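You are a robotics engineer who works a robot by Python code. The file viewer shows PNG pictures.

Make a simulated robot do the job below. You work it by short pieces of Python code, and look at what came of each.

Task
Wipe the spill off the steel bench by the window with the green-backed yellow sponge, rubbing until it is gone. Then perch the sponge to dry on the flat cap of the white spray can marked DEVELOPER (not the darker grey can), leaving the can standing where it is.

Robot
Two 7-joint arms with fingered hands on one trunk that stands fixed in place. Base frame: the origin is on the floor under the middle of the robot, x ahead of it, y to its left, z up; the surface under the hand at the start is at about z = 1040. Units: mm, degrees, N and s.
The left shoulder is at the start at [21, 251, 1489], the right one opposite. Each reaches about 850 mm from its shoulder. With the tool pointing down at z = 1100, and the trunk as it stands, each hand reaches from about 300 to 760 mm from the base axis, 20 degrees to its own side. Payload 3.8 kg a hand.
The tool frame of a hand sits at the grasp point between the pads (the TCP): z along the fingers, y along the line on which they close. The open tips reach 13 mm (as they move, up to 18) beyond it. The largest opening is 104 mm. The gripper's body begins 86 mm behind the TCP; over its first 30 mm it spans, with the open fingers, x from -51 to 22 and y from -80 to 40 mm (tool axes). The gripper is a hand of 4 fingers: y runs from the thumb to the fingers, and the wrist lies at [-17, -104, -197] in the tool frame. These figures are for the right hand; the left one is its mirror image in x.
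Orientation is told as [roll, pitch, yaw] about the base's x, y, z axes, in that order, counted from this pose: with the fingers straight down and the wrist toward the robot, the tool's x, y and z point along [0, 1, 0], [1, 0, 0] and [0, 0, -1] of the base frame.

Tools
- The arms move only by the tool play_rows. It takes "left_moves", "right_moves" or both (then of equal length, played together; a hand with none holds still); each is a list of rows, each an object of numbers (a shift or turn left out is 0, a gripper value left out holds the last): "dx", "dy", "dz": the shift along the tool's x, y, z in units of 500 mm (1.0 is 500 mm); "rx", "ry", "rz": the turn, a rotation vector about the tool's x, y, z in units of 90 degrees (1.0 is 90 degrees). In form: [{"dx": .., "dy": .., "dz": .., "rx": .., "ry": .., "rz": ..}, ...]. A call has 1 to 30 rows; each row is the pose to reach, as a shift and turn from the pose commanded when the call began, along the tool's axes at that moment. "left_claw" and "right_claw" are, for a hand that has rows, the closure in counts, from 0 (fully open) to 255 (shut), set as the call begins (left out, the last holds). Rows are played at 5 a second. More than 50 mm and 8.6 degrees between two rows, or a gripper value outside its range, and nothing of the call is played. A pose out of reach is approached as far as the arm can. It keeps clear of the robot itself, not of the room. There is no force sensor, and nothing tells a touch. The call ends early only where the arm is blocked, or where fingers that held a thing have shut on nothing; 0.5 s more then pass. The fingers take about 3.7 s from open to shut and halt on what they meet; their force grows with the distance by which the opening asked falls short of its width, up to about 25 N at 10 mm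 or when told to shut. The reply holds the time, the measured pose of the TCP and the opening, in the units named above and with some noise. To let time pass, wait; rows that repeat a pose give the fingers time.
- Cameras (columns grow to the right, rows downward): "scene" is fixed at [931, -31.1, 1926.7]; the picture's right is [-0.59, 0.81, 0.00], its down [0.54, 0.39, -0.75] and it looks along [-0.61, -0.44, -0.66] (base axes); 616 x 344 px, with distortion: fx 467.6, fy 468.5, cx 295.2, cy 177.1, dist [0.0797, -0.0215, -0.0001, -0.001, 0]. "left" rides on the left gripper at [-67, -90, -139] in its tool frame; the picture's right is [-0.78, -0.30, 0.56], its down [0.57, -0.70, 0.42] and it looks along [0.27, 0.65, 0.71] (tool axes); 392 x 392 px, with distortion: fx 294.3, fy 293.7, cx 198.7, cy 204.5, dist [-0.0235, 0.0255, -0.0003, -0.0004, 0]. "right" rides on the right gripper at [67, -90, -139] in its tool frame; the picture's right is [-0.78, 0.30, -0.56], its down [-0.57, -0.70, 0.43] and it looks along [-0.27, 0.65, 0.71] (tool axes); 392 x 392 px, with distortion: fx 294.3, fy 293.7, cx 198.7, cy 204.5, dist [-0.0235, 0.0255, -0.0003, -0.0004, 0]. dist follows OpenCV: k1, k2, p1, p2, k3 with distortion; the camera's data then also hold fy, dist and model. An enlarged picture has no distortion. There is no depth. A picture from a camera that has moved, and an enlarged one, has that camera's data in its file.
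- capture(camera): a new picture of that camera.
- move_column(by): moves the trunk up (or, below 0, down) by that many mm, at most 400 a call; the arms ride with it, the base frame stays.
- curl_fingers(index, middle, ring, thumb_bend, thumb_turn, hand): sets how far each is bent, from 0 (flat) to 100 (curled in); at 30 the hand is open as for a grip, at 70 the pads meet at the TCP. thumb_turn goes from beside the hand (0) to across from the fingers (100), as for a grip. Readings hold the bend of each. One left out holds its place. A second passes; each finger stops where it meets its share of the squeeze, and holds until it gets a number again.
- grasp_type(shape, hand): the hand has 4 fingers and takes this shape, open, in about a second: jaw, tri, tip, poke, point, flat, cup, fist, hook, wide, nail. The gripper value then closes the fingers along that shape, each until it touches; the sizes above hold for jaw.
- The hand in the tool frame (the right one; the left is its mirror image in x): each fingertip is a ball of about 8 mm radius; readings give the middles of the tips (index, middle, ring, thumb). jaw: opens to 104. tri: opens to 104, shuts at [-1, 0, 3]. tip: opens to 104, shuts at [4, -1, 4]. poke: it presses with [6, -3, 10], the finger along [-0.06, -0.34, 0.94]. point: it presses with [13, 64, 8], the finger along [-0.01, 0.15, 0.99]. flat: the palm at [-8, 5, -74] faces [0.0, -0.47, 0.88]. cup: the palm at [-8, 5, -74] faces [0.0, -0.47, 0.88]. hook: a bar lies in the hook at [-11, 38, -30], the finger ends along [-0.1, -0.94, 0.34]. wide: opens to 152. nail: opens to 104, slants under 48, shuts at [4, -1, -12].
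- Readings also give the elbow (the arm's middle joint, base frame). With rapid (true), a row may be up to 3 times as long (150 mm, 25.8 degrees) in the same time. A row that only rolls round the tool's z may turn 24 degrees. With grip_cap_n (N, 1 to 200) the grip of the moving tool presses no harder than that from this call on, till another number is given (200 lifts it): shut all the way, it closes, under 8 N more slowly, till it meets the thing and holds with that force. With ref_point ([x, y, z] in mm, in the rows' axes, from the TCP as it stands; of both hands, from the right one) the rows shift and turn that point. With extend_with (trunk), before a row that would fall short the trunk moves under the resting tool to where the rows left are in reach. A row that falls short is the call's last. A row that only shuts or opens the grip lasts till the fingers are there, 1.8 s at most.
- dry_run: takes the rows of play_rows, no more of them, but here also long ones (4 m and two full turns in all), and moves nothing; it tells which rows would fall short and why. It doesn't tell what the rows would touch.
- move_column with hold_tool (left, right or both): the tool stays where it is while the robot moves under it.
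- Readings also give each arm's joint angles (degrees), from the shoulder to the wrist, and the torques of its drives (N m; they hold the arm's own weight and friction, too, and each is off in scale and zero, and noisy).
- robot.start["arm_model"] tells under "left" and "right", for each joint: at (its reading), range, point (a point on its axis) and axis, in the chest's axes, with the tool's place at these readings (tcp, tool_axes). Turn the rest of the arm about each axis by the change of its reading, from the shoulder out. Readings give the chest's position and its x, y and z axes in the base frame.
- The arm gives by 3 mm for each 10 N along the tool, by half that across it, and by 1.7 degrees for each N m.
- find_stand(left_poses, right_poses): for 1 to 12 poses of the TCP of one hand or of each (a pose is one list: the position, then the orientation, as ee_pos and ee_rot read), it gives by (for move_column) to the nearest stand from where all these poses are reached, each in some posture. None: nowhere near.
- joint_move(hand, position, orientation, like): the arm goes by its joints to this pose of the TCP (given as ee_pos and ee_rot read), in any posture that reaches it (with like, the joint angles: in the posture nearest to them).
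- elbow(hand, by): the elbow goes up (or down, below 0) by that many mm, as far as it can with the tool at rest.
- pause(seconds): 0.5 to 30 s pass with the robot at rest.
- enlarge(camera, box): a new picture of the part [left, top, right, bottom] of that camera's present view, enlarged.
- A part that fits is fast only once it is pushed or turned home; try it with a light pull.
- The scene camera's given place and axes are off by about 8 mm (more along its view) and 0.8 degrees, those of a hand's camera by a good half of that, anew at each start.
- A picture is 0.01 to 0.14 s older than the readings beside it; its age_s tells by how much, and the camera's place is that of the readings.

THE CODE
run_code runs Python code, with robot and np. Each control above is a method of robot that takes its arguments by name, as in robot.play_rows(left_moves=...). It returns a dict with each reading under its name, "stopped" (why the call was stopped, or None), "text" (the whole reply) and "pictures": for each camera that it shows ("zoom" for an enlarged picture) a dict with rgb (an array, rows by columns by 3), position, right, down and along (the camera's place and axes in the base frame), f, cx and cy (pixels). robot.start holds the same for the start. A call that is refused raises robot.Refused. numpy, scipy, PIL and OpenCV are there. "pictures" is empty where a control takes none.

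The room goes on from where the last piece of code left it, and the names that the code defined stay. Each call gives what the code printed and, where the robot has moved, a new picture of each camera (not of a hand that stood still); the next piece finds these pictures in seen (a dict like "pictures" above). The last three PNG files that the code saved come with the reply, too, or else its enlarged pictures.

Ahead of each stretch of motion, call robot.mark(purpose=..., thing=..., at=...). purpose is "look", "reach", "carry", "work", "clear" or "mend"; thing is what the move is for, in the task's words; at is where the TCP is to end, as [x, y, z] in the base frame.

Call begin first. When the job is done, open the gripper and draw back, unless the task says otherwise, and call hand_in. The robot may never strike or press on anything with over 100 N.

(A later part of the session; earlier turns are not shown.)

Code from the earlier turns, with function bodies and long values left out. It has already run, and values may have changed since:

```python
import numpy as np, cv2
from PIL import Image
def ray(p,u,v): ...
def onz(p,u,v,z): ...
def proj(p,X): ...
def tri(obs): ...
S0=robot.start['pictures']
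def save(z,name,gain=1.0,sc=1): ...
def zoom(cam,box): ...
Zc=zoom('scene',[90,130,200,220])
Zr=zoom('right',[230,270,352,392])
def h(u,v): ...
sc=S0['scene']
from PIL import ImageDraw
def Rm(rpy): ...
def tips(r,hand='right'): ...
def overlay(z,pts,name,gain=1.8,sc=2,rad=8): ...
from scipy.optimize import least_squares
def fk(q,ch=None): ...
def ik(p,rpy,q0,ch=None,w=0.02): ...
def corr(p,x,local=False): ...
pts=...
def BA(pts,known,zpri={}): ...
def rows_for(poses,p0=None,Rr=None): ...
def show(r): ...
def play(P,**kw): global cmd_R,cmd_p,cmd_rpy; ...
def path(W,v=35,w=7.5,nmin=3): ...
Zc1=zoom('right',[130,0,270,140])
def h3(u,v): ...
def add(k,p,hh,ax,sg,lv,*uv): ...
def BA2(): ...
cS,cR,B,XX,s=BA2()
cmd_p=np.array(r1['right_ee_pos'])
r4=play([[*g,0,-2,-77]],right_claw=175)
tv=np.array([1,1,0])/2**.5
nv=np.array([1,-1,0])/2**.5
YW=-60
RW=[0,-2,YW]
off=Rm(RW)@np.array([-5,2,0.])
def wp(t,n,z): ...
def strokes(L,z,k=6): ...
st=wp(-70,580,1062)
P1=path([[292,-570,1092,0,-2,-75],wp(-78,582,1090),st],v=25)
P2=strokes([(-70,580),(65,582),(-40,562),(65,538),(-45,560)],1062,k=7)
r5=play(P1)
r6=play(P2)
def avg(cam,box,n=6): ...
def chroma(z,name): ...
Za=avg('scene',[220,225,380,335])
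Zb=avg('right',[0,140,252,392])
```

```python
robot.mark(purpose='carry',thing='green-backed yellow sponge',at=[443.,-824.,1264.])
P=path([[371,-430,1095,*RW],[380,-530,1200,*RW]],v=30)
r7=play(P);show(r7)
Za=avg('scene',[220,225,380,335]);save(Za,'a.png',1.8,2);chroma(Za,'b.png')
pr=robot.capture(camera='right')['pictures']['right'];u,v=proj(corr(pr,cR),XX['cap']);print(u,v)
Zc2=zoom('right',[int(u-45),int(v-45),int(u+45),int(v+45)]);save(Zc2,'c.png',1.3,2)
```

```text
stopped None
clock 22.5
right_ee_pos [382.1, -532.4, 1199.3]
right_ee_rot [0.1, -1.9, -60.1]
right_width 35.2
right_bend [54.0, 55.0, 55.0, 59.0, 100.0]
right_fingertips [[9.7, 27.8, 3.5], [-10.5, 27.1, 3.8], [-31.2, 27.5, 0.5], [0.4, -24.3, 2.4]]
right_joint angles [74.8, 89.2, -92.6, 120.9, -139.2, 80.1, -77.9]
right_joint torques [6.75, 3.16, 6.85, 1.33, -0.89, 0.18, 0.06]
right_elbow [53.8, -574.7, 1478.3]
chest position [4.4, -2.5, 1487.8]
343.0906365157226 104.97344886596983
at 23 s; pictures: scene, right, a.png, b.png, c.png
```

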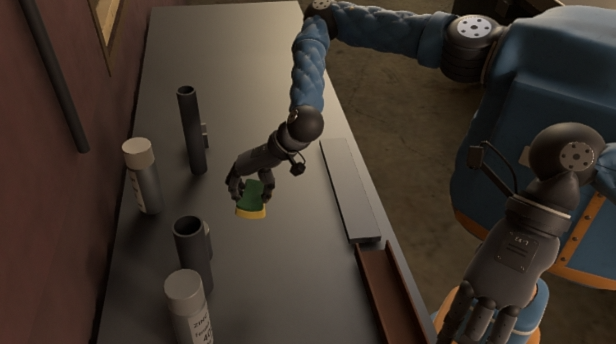

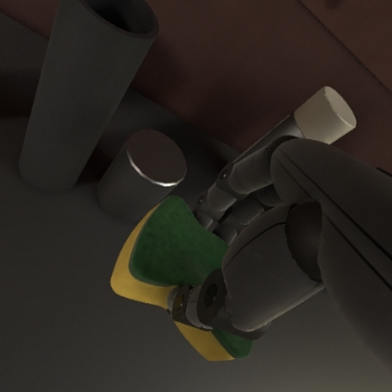

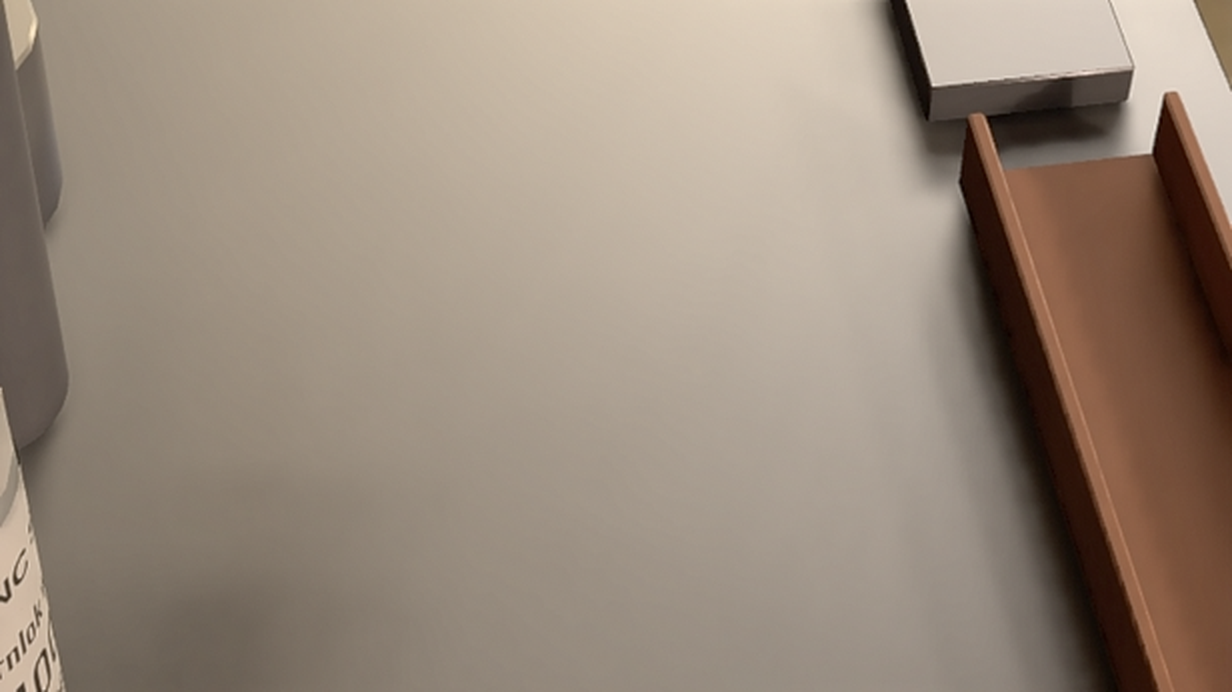

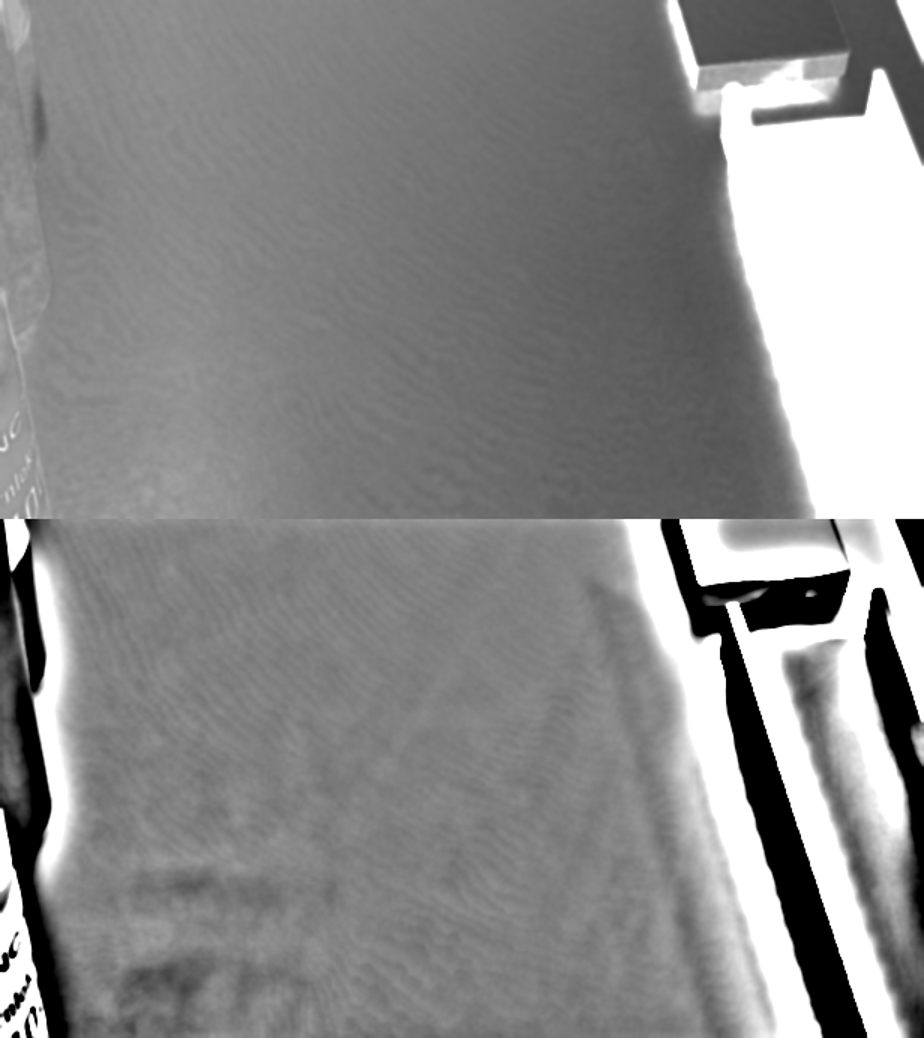

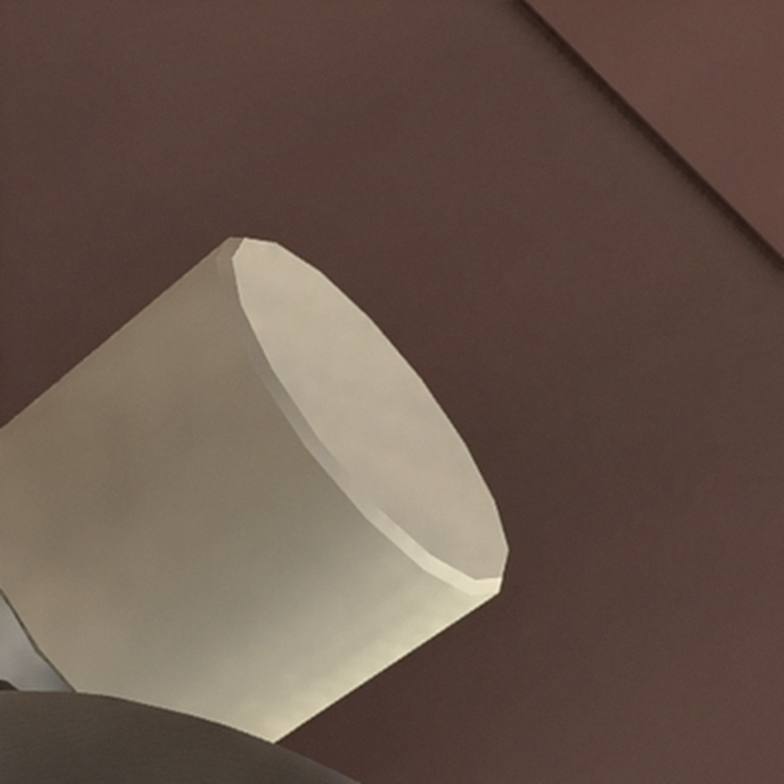

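```python
rim=[('r',Zc2,[(245,239),(275,243),(320,273),(373,322),(423,382),(467,446),(496,504),(508,550),(501,577),(475,580),(430,553),(376,503),(318,436),(272,367),(241,305),(233,261)]),
     ('r',Zr,[(606,290),(636,299),(669,330),(695,377),(711,430),(713,483),(699,520),(671,533),(638,516),(605,474),(581,418),(572,365),(578,315)]),
     ('s',Zc,[(441,133),(447,108),(472,83),(510,65),(550,57),(591,58),(625,69),(645,88),(650,115),(630,146),(590,169),(545,180),(500,181),(465,172),(446,155)])]
def capfit():
    def f(x):
        return np.array([np.linalg.norm(onz(corr(p,cS if k=='s' else cR),*h(*uv),x[2])[:2]-x[:2])-x[3] for k,p,L in rim for uv in L])
    s=least_squares(f,[440,-827,1240,30]);return s.x,np.std(s.fun)
print(capfit())
def cen(k,p,L,z=1241):
    q=corr(p,cS if k=='s' else cR);Q=np.array([onz(q,*h(*uv),z)[:2] for uv in L])
    x=least_squares(lambda x:np.linalg.norm(Q-x[:2],axis=1)-x[2],[*Q.mean(0),30]).x;print(k,x)
    return (k,p,tuple(proj(q,[x[0],x[1],z])))
pts['cap']=[cen(*x) for x in rim]
cS,cR,B,XX,s=BA2();print(cS,cR,B,XX,s.cost);print(capfit())
def boxpts(c,R,L=89,W=61,H=32):
    return [np.array([c+R@np.array([sx*L/2,sy*W/2,-zz]) for sx,sy in ((1,1),(1,-1),(-1,-1),(-1,1),(1,1))]) for zz in (0,H)]
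Rg=Rm(r4['right_ee_rot']);Rl=Rm([0,0,-77])
def held(r,dx=-5,dy=1,dz=24):
    R=Rm(r['right_ee_rot'])@Rg.T@Rl
    return boxpts(np.array(r['right_ee_pos'])+R@np.array([dx,dy,dz]),R)
def draw(z,polys,balls,name,gain=1.8,sc=2):
    overlay(z,balls,name,gain,sc);im=Image.open(name);d=ImageDraw.Draw(im)
    for Q in polys: d.line([tuple((proj(z,X)+.5)*sc-.5) for X in Q],fill=(0,255,255))
    im.save(name)
Za=zoom('scene',[195,165,305,227]);draw(corr(Za,cS),held(r7),tips(r7),'a.png')
Zb=zoom('right',[85,180,277,372]);draw(corr(Zb,cR),held(r7),tips(r7),'b.png')
```

```text
(array([ 440.4, -831.3, 1236.6,   30.9]), np.float64(2.1269290257427693))
r [ 439.  -811.7   29.5]
r [ 440.4 -826.2   30.1]
s [ 440.2 -827.1   30.8]
[ 4.2  3.4  5.2 -0.3  0.4 -0.5] [ 0.8 -1.  -4.6 -0.2 -0.2  0.3] [ 281.8 -581.7   13.    90.1   61.9 1041.9 1065.6 1075.2] {'cap': array([ 440.8, -828.8, 1238.6]), 'zinc': array([ 647.7, -460.5, 1240.7]), 'drop': array([ 454.8, -395. , 1042.8])} 8.926917818972887
(array([ 440.7, -830.5, 1237.6,   30.8]), np.float64(1.1676352123850402))
at 23 s; pictures: a.png, b.png
```

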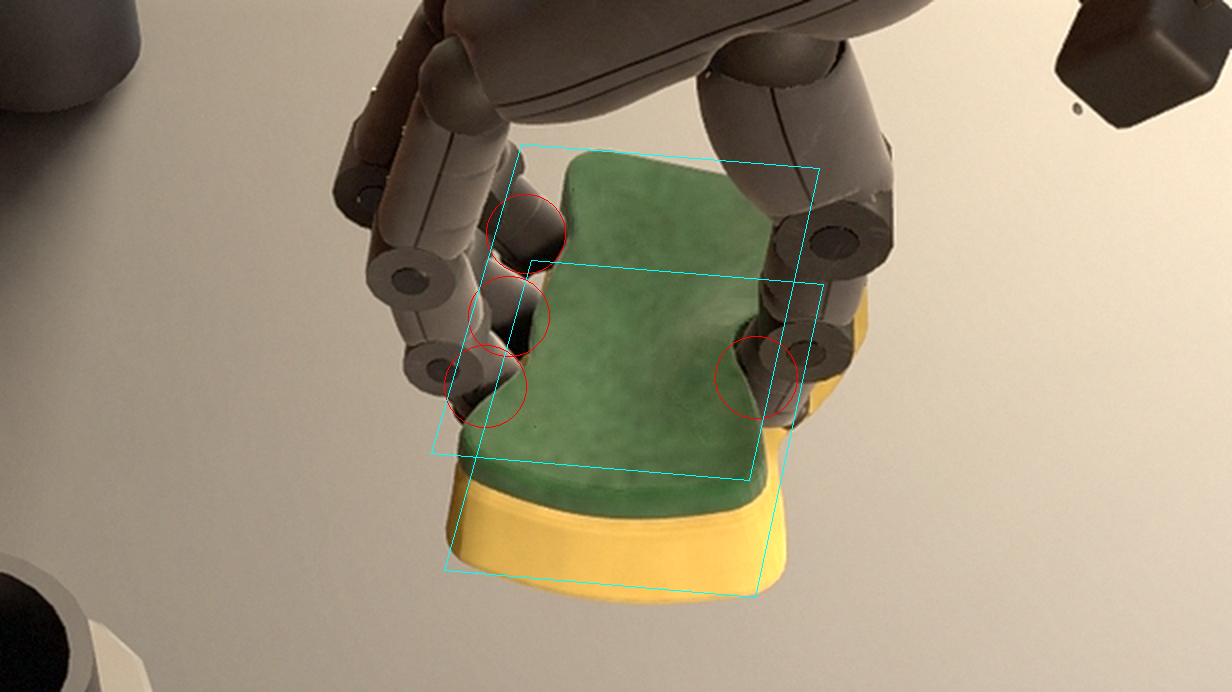

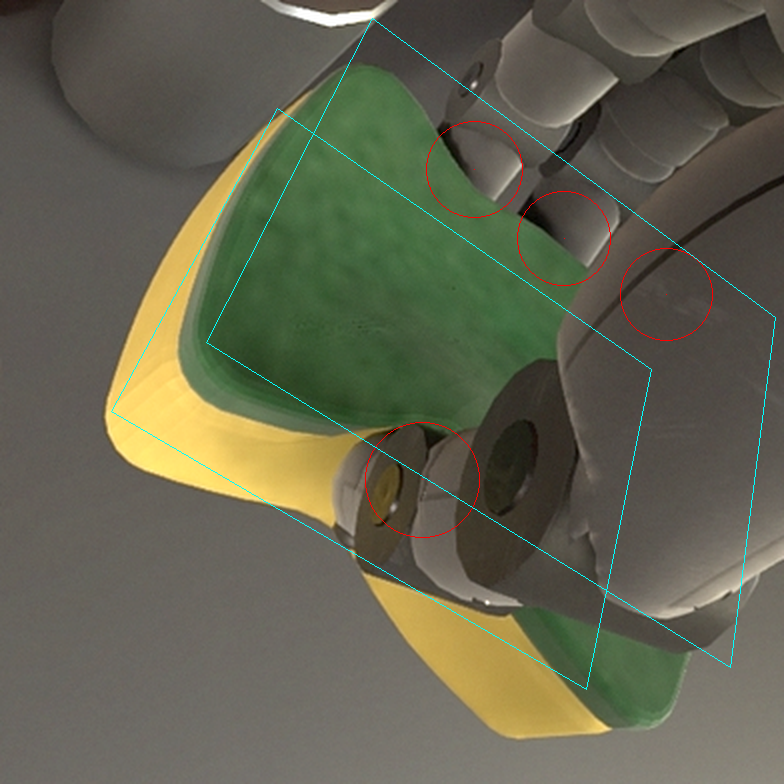

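```python
q=corr(Zc1,cR);print('bench rear edge n',[onz(q,*h(*uv),1042)@nv for uv in ((0,198),(784,575))])
scc=corr(sc,cS);print([onz(scc,*uv,1042)@nv for uv in ((152,7),(97,343))])
o,d=ray(scc,82,150)
for n in (960,980,1000,1020,1040): print(n,o+d*(n-o@nv)/(d@nv))
save(S0['right'],'a.png',2.5,2)
cap=np.array([440.7,-829.5,1238.5])
tg=cap+Rm([0,0,YW])@np.array([4,2,-24.]);print(tg)
cmd_p=np.array(r7['right_ee_pos'])*.5+cmd_p*.5
P=path([[405,-660,1285,*RW],[432,-780,1296,*RW],[tg[0],tg[1],tg[2]+19,*RW]],v=28);print(P)
print(robot.dry_run(right_moves=rows_for([(p[:3],Rm(p[3:])) for p in P]))['text'])
```

```text
bench rear edge n [np.float64(973.4083489448248), np.float64(974.2536539338166)]
[np.float64(975.9852931394422), np.float64(976.6327520133838)]
960 [ 588.9 -768.8 1348.4]
980 [ 565.  -820.9 1308.1]
1000 [ 541.2 -873.  1267.9]
1020 [ 517.4 -925.1 1227.6]
1040 [ 493.6 -977.2 1187.3]
[ 445.2 -829.2 1262.5]
[[ 382.  -537.1 1205.9    0.    -2.   -60. ]
 [ 384.  -549.1 1218.1    0.    -2.   -60. ]
 [ 387.2 -567.8 1235.6    0.    -2.   -60. ]
 [ 390.9 -587.8 1251.6    0.    -2.   -60. ]
 [ 394.9 -609.1 1265.7    0.    -2.   -60. ]
 [ 399.4 -631.9 1276.9    0.    -2.   -60. ]
 [ 404.2 -656.1 1284.3    0.    -2.   -60. ]
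 [ 409.4 -681.2 1288.3    0.    -2.   -60. ]
 [ 414.8 -706.2 1291.4    0.    -2.   -60. ]
 [ 420.4 -731.3 1293.9    0.    -2.   -60. ]
 [ 426.3 -756.5 1295.5    0.    -2.   -60. ]
 [ 432.4 -781.6 1296.     0.    -2.   -60. ]
 [ 438.8 -806.  1290.9    0.    -2.   -60. ]
 [ 443.  -821.5 1284.7    0.    -2.   -60. ]
 [ 445.2 -829.2 1281.5    0.    -2.   -60. ]]
every row is in reach
right fingertips at the last pose, as now bent (base frame): [[468.0, -849.0, 1278.0], [451.0, -859.0, 1278.0], [432.0, -869.0, 1281.0], [434.0, -808.0, 1277.0]]
at 23 s; pictures: scene, a.png
```

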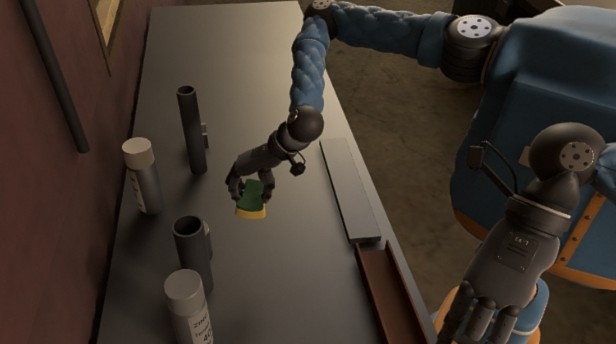

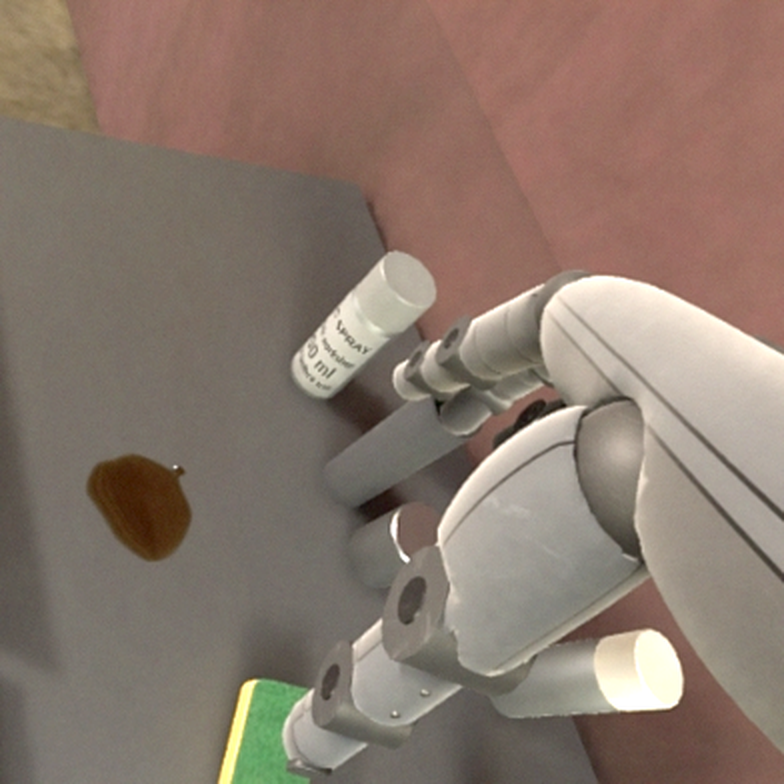

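```python
robot.mark(purpose='carry',thing='green-backed yellow sponge',at=tg.tolist())
r8=play(P);show(r8)
def circ(c,r): 
    a=np.linspace(0,2*np.pi,33);return c+np.c_[r*np.cos(a),r*np.sin(a),0*a]
Za=zoom('scene',[70,95,210,175]);draw(corr(Za,cS),held(r8,-4,-2)[:1]+[circ(cap,30.8)],tips(r8),'a.png',1.5)
Zb=zoom('right',[85,180,297,392]);draw(corr(Zb,cR),held(r8,-4,-2)[:1]+[circ(cap,30.8),circ(cap-[0,0,50],32)],tips(r8),'b.png')
```

```text
stopped None
clock 26.8
right_ee_pos [446.8, -828.5, 1281.5]
right_ee_rot [0.0, -2.0, -60.0]
right_width 34.6
right_bend [53.0, 54.0, 54.0, 59.0, 100.0]
right_fingertips [[9.3, 29.6, 4.6], [-10.5, 27.1, 3.8], [-31.2, 27.5, 0.5], [-0.5, -25.5, 3.8]]
right_joint angles [86.0, 74.0, -85.9, 41.5, -111.7, 55.2, -145.6]
right_joint torques [9.75, 1.57, 4.89, 0.32, -0.31, -0.7, -0.03]
right_elbow [138.4, -553.0, 1481.4]
chest position [5.3, -2.3, 1488.0]
at 27 s; pictures: scene, right, a.png, b.png
```

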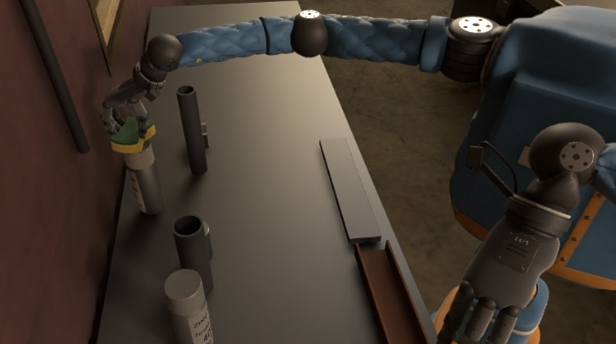

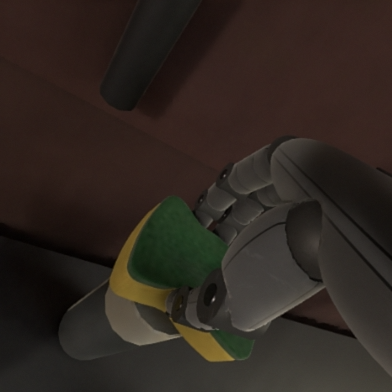

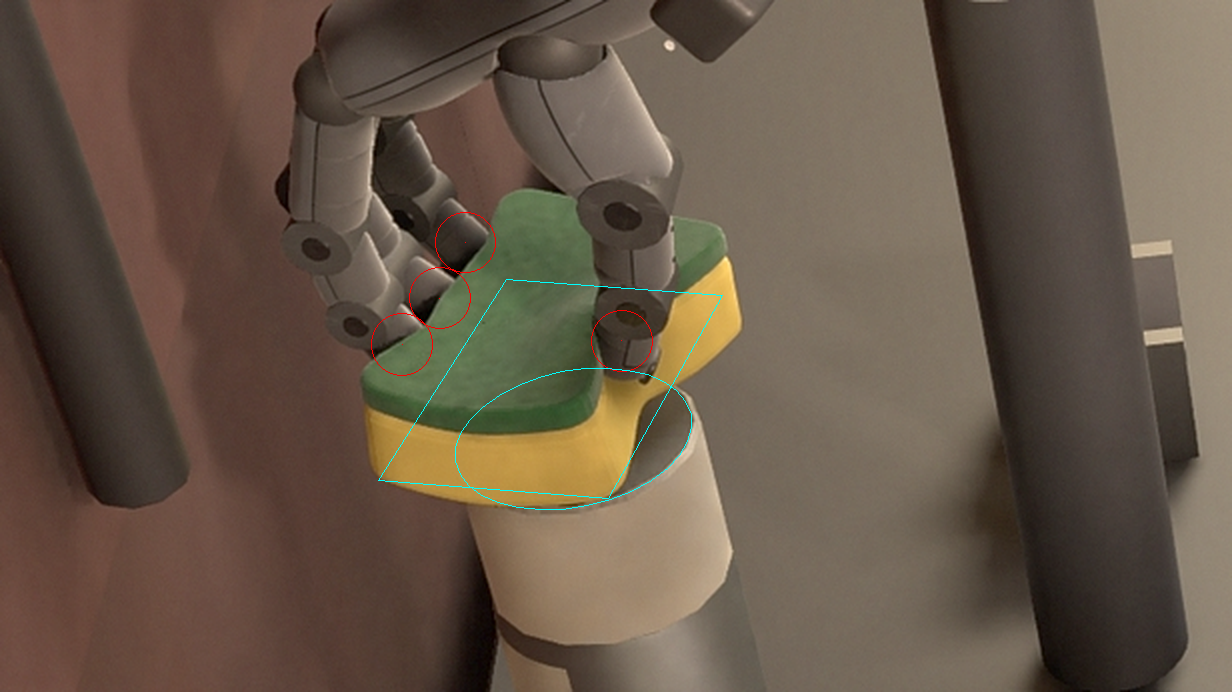

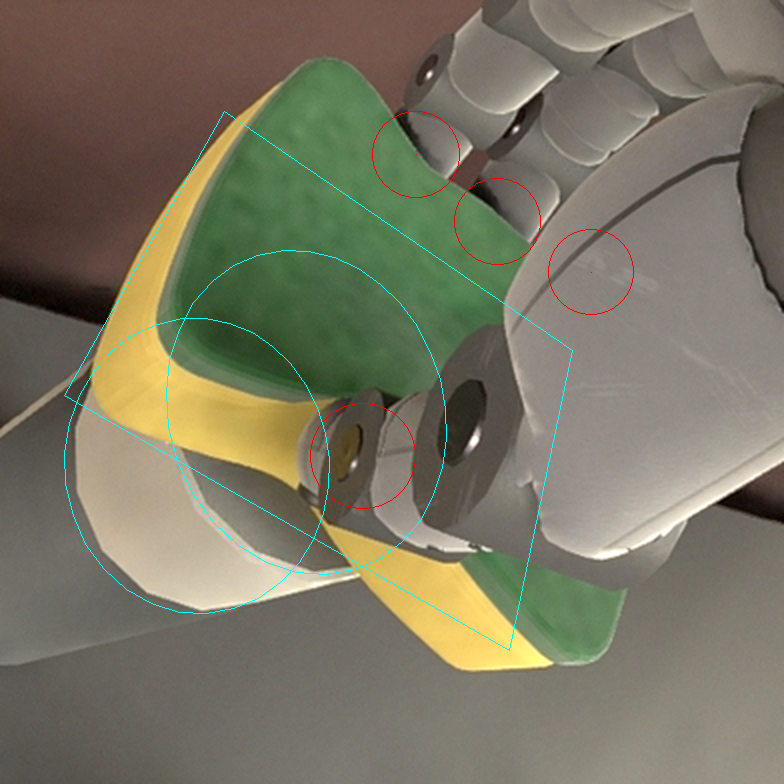

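```python
t2=cmd_p+[-1.2,-0.5,-19.5]
robot.mark(purpose='carry',thing='green-backed yellow sponge',at=t2.tolist())
r9=play(path([[*t2,*RW]],v=7));show(r9)
Za=zoom('scene',[70,100,210,180]);save(Za,'a.png',1.5,2)
Zb=zoom('right',[85,180,297,392]);save(Zb,'b.png',1.8,2)
```

```text
stopped None
clock 28.2
right_ee_pos [446.2, -828.6, 1263.1]
right_ee_rot [0.1, -2.1, -60.1]
right_width 33.1
right_bend [54.0, 54.0, 54.0, 60.0, 100.0]
right_fingertips [[9.2, 29.8, 3.8], [-10.5, 27.1, 3.8], [-32.3, 29.2, 1.0], [0.5, -23.7, 3.3]]
right_joint angles [83.1, 74.0, -86.1, 41.4, -110.4, 52.6, -144.8]
right_joint torques [7.31, 1.79, 3.43, -0.06, -0.13, -0.07, -0.04]
right_elbow [138.5, -552.7, 1474.6]
chest position [4.8, -3.3, 1487.7]
at 28 s; pictures: scene, right, a.png, b.png
```

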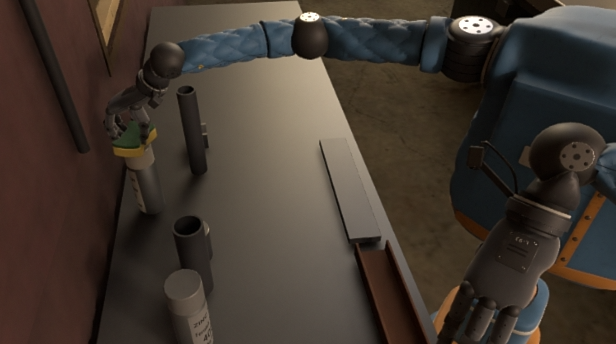

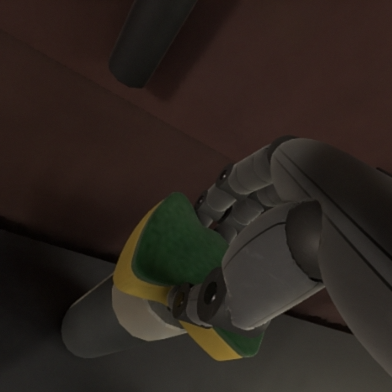

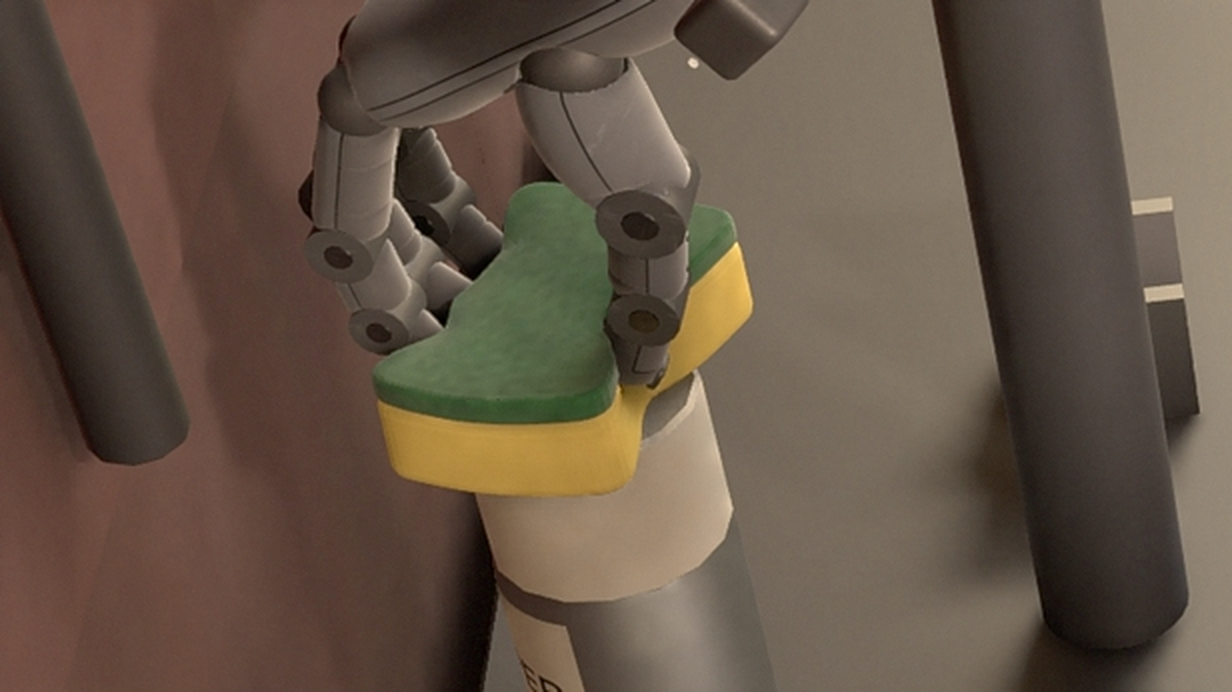

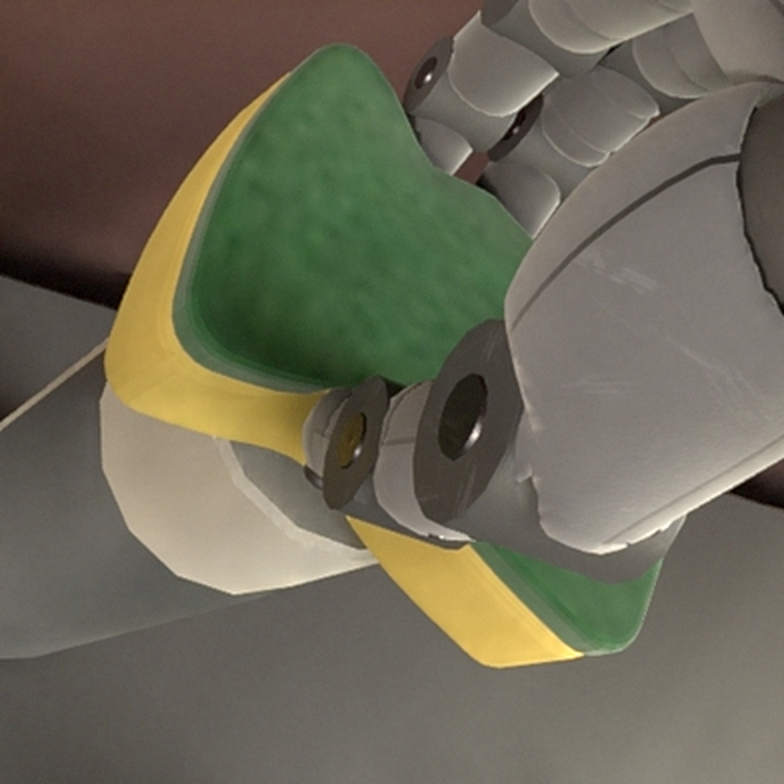

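```python
robot.mark(purpose='clear',thing='green-backed yellow sponge',at=[350.,-620.,1380.])
r10=play([[*cmd_p,*RW]],right_claw=55);show(r10)
Za=zoom('scene',[70,100,210,180]);save(Za,'a.png',1.5,2)
Zb=zoom('right',[85,160,317,392]);save(Zb,'b.png',1.8,2)
```

```text
stopped None
clock 29.4
right_ee_pos [445.0, -828.5, 1260.0]
right_ee_rot [0.0, -2.1, -60.1]
right_width 81.4
right_bend [39.0, 38.0, 39.0, 39.0, 99.0]
right_fingertips [[10.6, 47.8, 2.7], [-11.3, 49.2, 4.1], [-33.6, 49.2, 0.1], [0.1, -50.0, 2.5]]
right_joint angles [82.9, 74.1, -86.2, 41.6, -110.4, 52.6, -144.6]
right_joint torques [9.97, 2.05, 4.97, 0.06, -0.26, -0.77, -0.02]
right_elbow [135.5, -553.7, 1475.5]
chest position [5.3, -3.2, 1487.5]
at 29 s; pictures: scene, right, a.png, b.png
```

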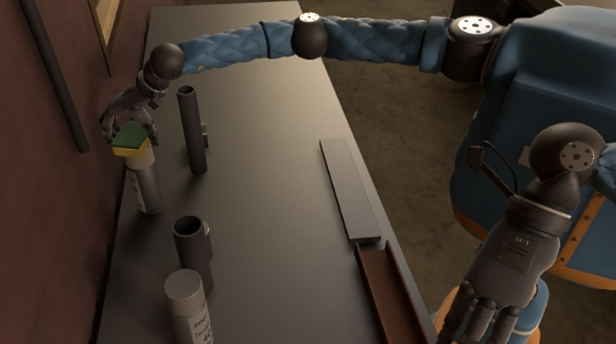

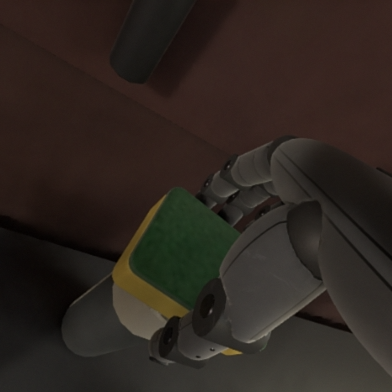

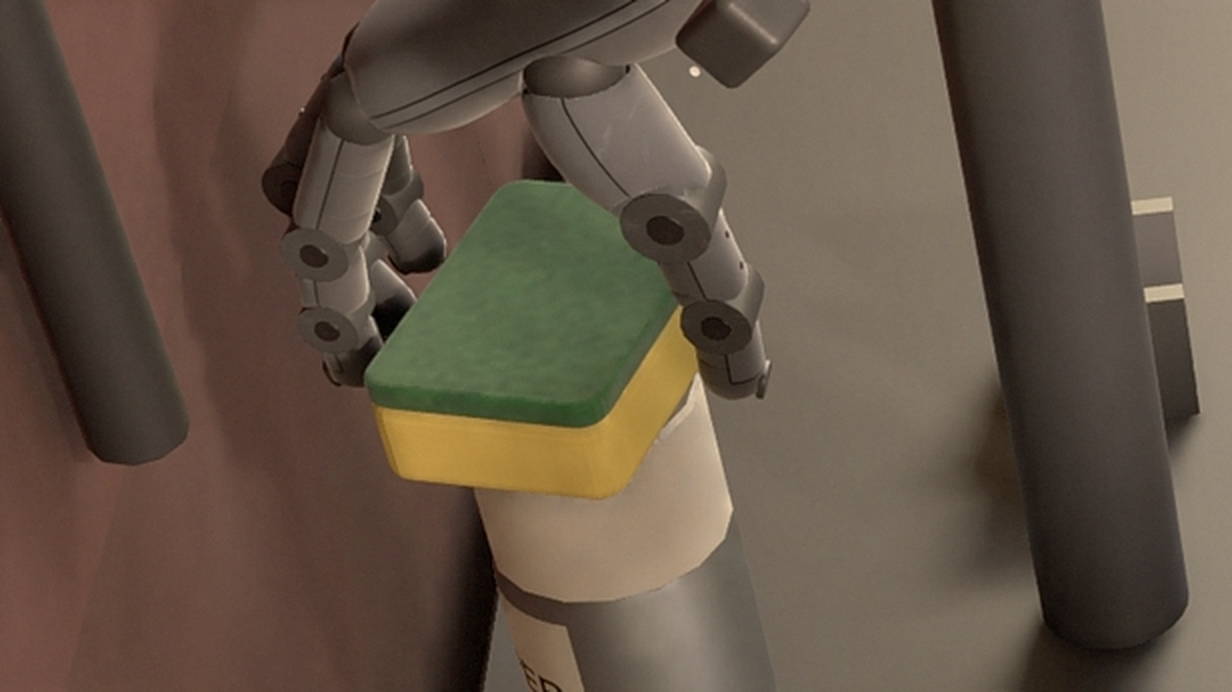

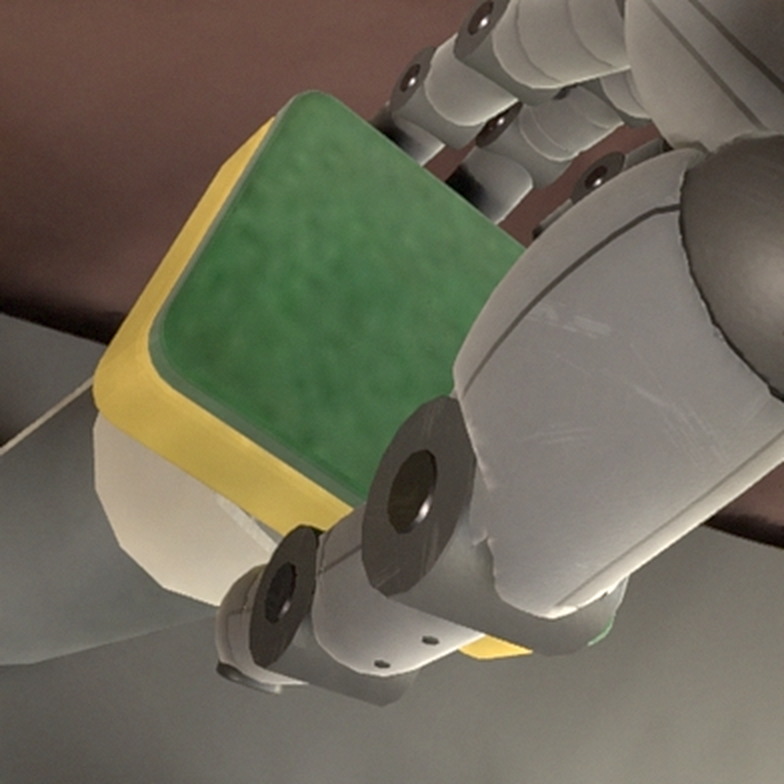

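```python
P=path([[cmd_p[0],cmd_p[1],1312,*RW],[422,-780,1352,*RW],[350,-620,1380,*RW]],v=28)
d=robot.dry_run(right_moves=rows_for([(p[:3],Rm(p[3:])) for p in P]))['text'];print(d)
if d.startswith('every row'):
    robot.mark(purpose='clear',thing='green-backed yellow sponge',at=[350.,-620.,1380.])
    r11=play(P);show(r11)
    Za=zoom('scene',[70,110,230,225]);save(Za,'a.png',1.5,2)
    Zb=avg('scene',[200,190,400,344]);save(Zb,'b.png',1.7,2)
    now=robot.capture(camera='scene')['pictures']['scene']['rgb']
    Image.fromarray(np.clip(128+3*(now.astype(int)-sc['rgb']),0,255).astype(np.uint8)).resize((1232,688)).save('c.png')
```

```text
every row is in reach
right fingertips at the last pose, as now bent (base frame): [[384.0, -656.0, 1377.0], [366.0, -668.0, 1377.0], [346.0, -679.0, 1381.0], [326.0, -577.0, 1375.0]]
stopped None
clock 32.7
right_ee_pos [351.0, -619.0, 1379.9]
right_ee_rot [0.0, -2.1, -60.1]
right_width 81.4
right_bend [39.0, 38.0, 39.0, 39.0, 99.0]
right_fingertips [[10.6, 47.8, 2.7], [-11.3, 49.2, 4.1], [-33.6, 49.2, 0.1], [0.1, -49.4, 2.5]]
right_joint angles [93.5, 100.0, -76.8, 114.0, -121.2, 92.6, -111.2]
right_joint torques [4.97, -1.12, 7.29, -0.08, -0.71, -0.37, -0.01]
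right_elbow [-8.1, -572.8, 1495.1]
chest position [4.5, -2.7, 1486.5]
at 33 s; pictures: scene, right, a.png, b.png, c.png
```

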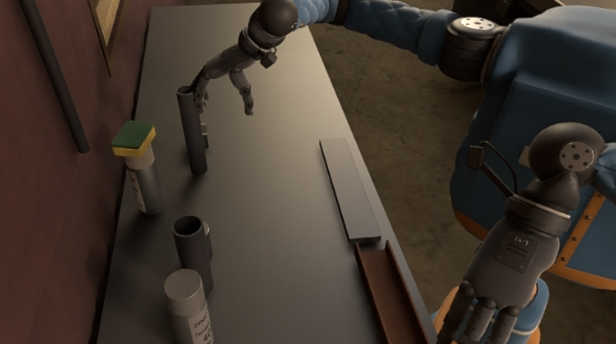

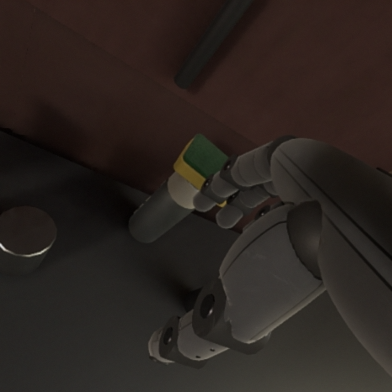

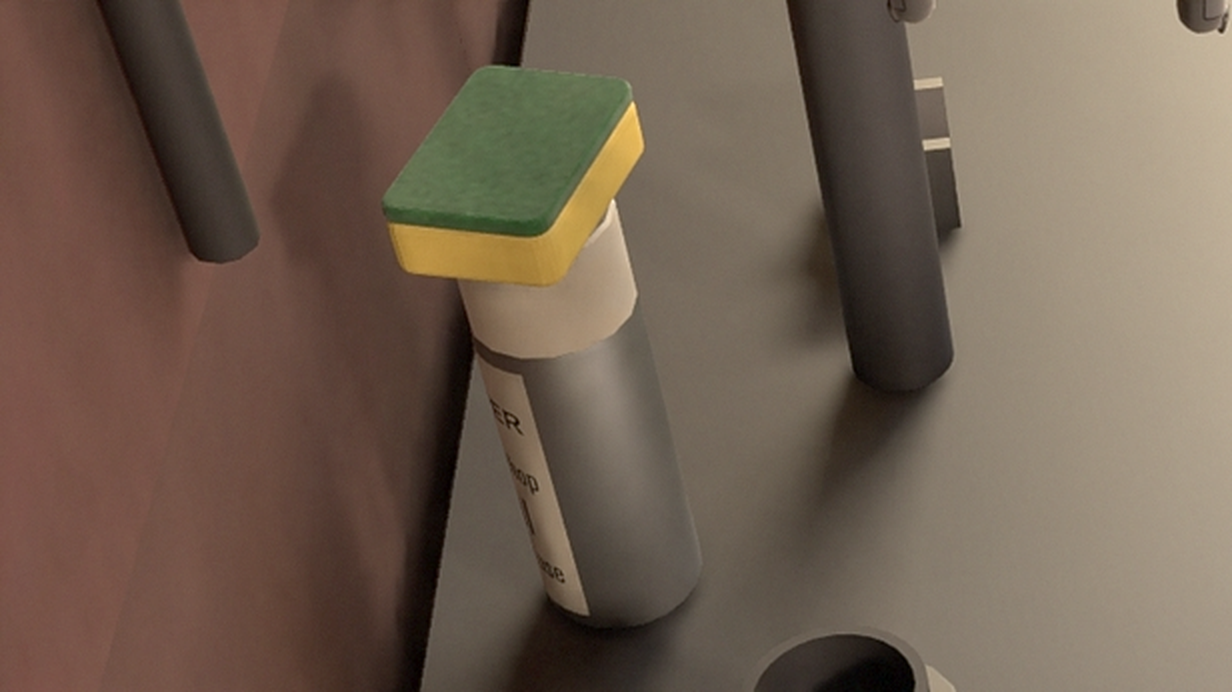

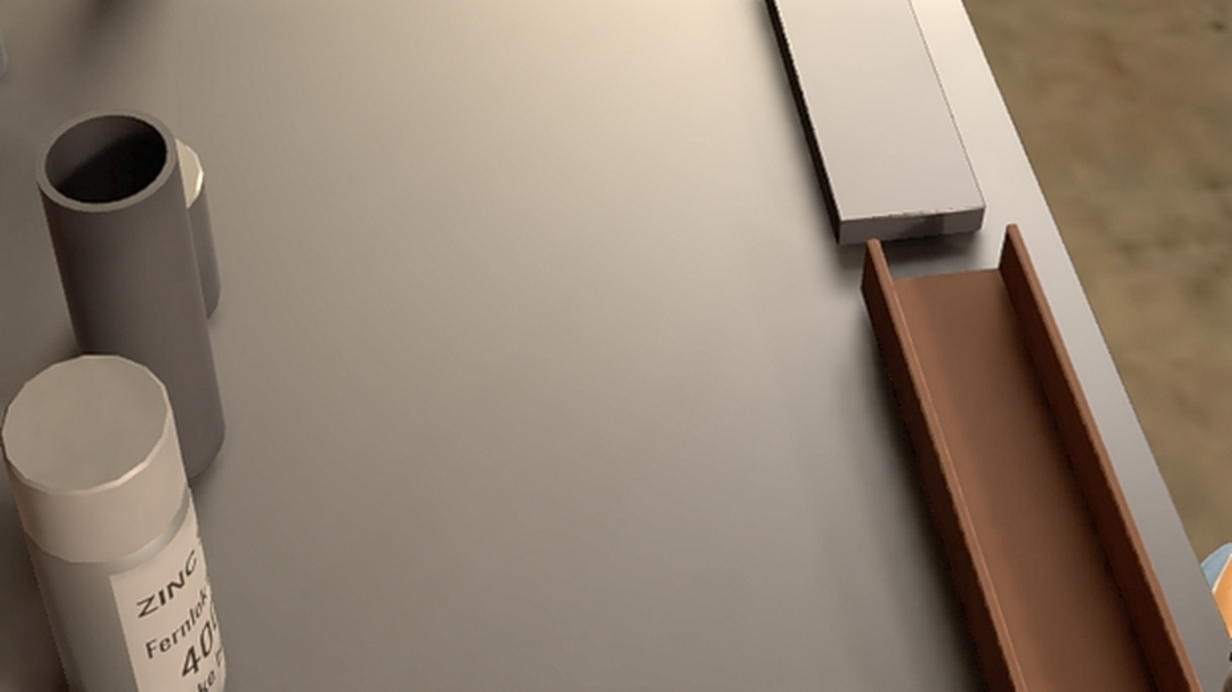

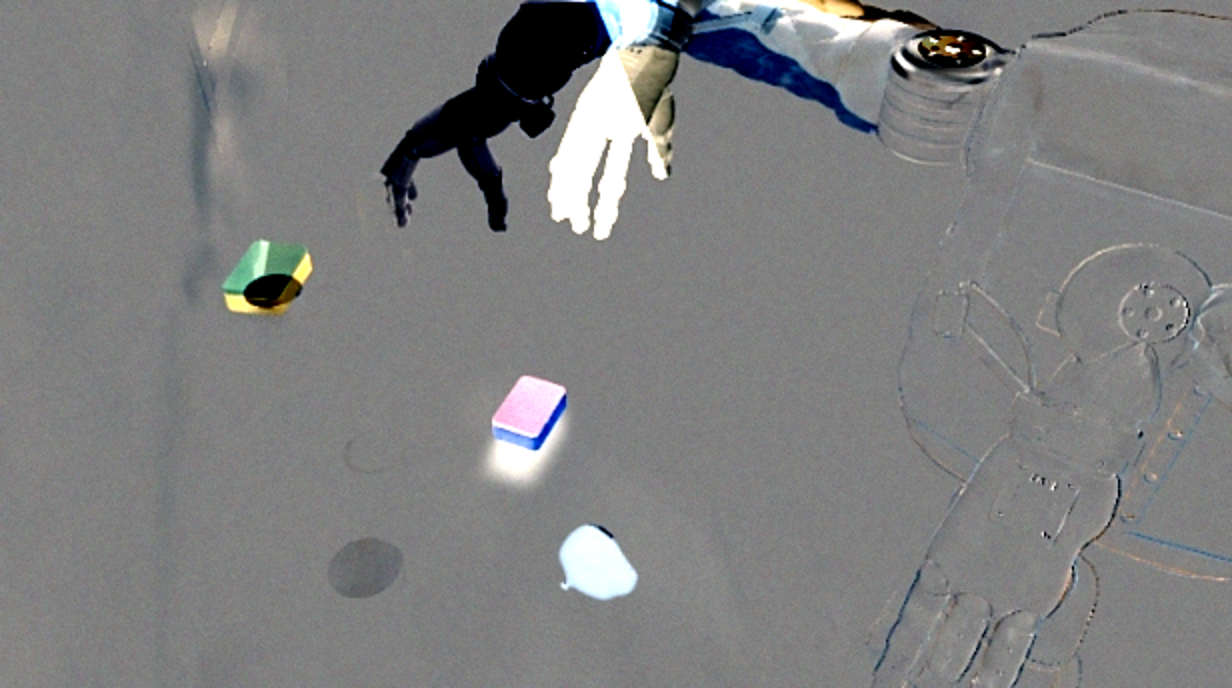

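Request:
hand_in()

```text
Handed in.
```

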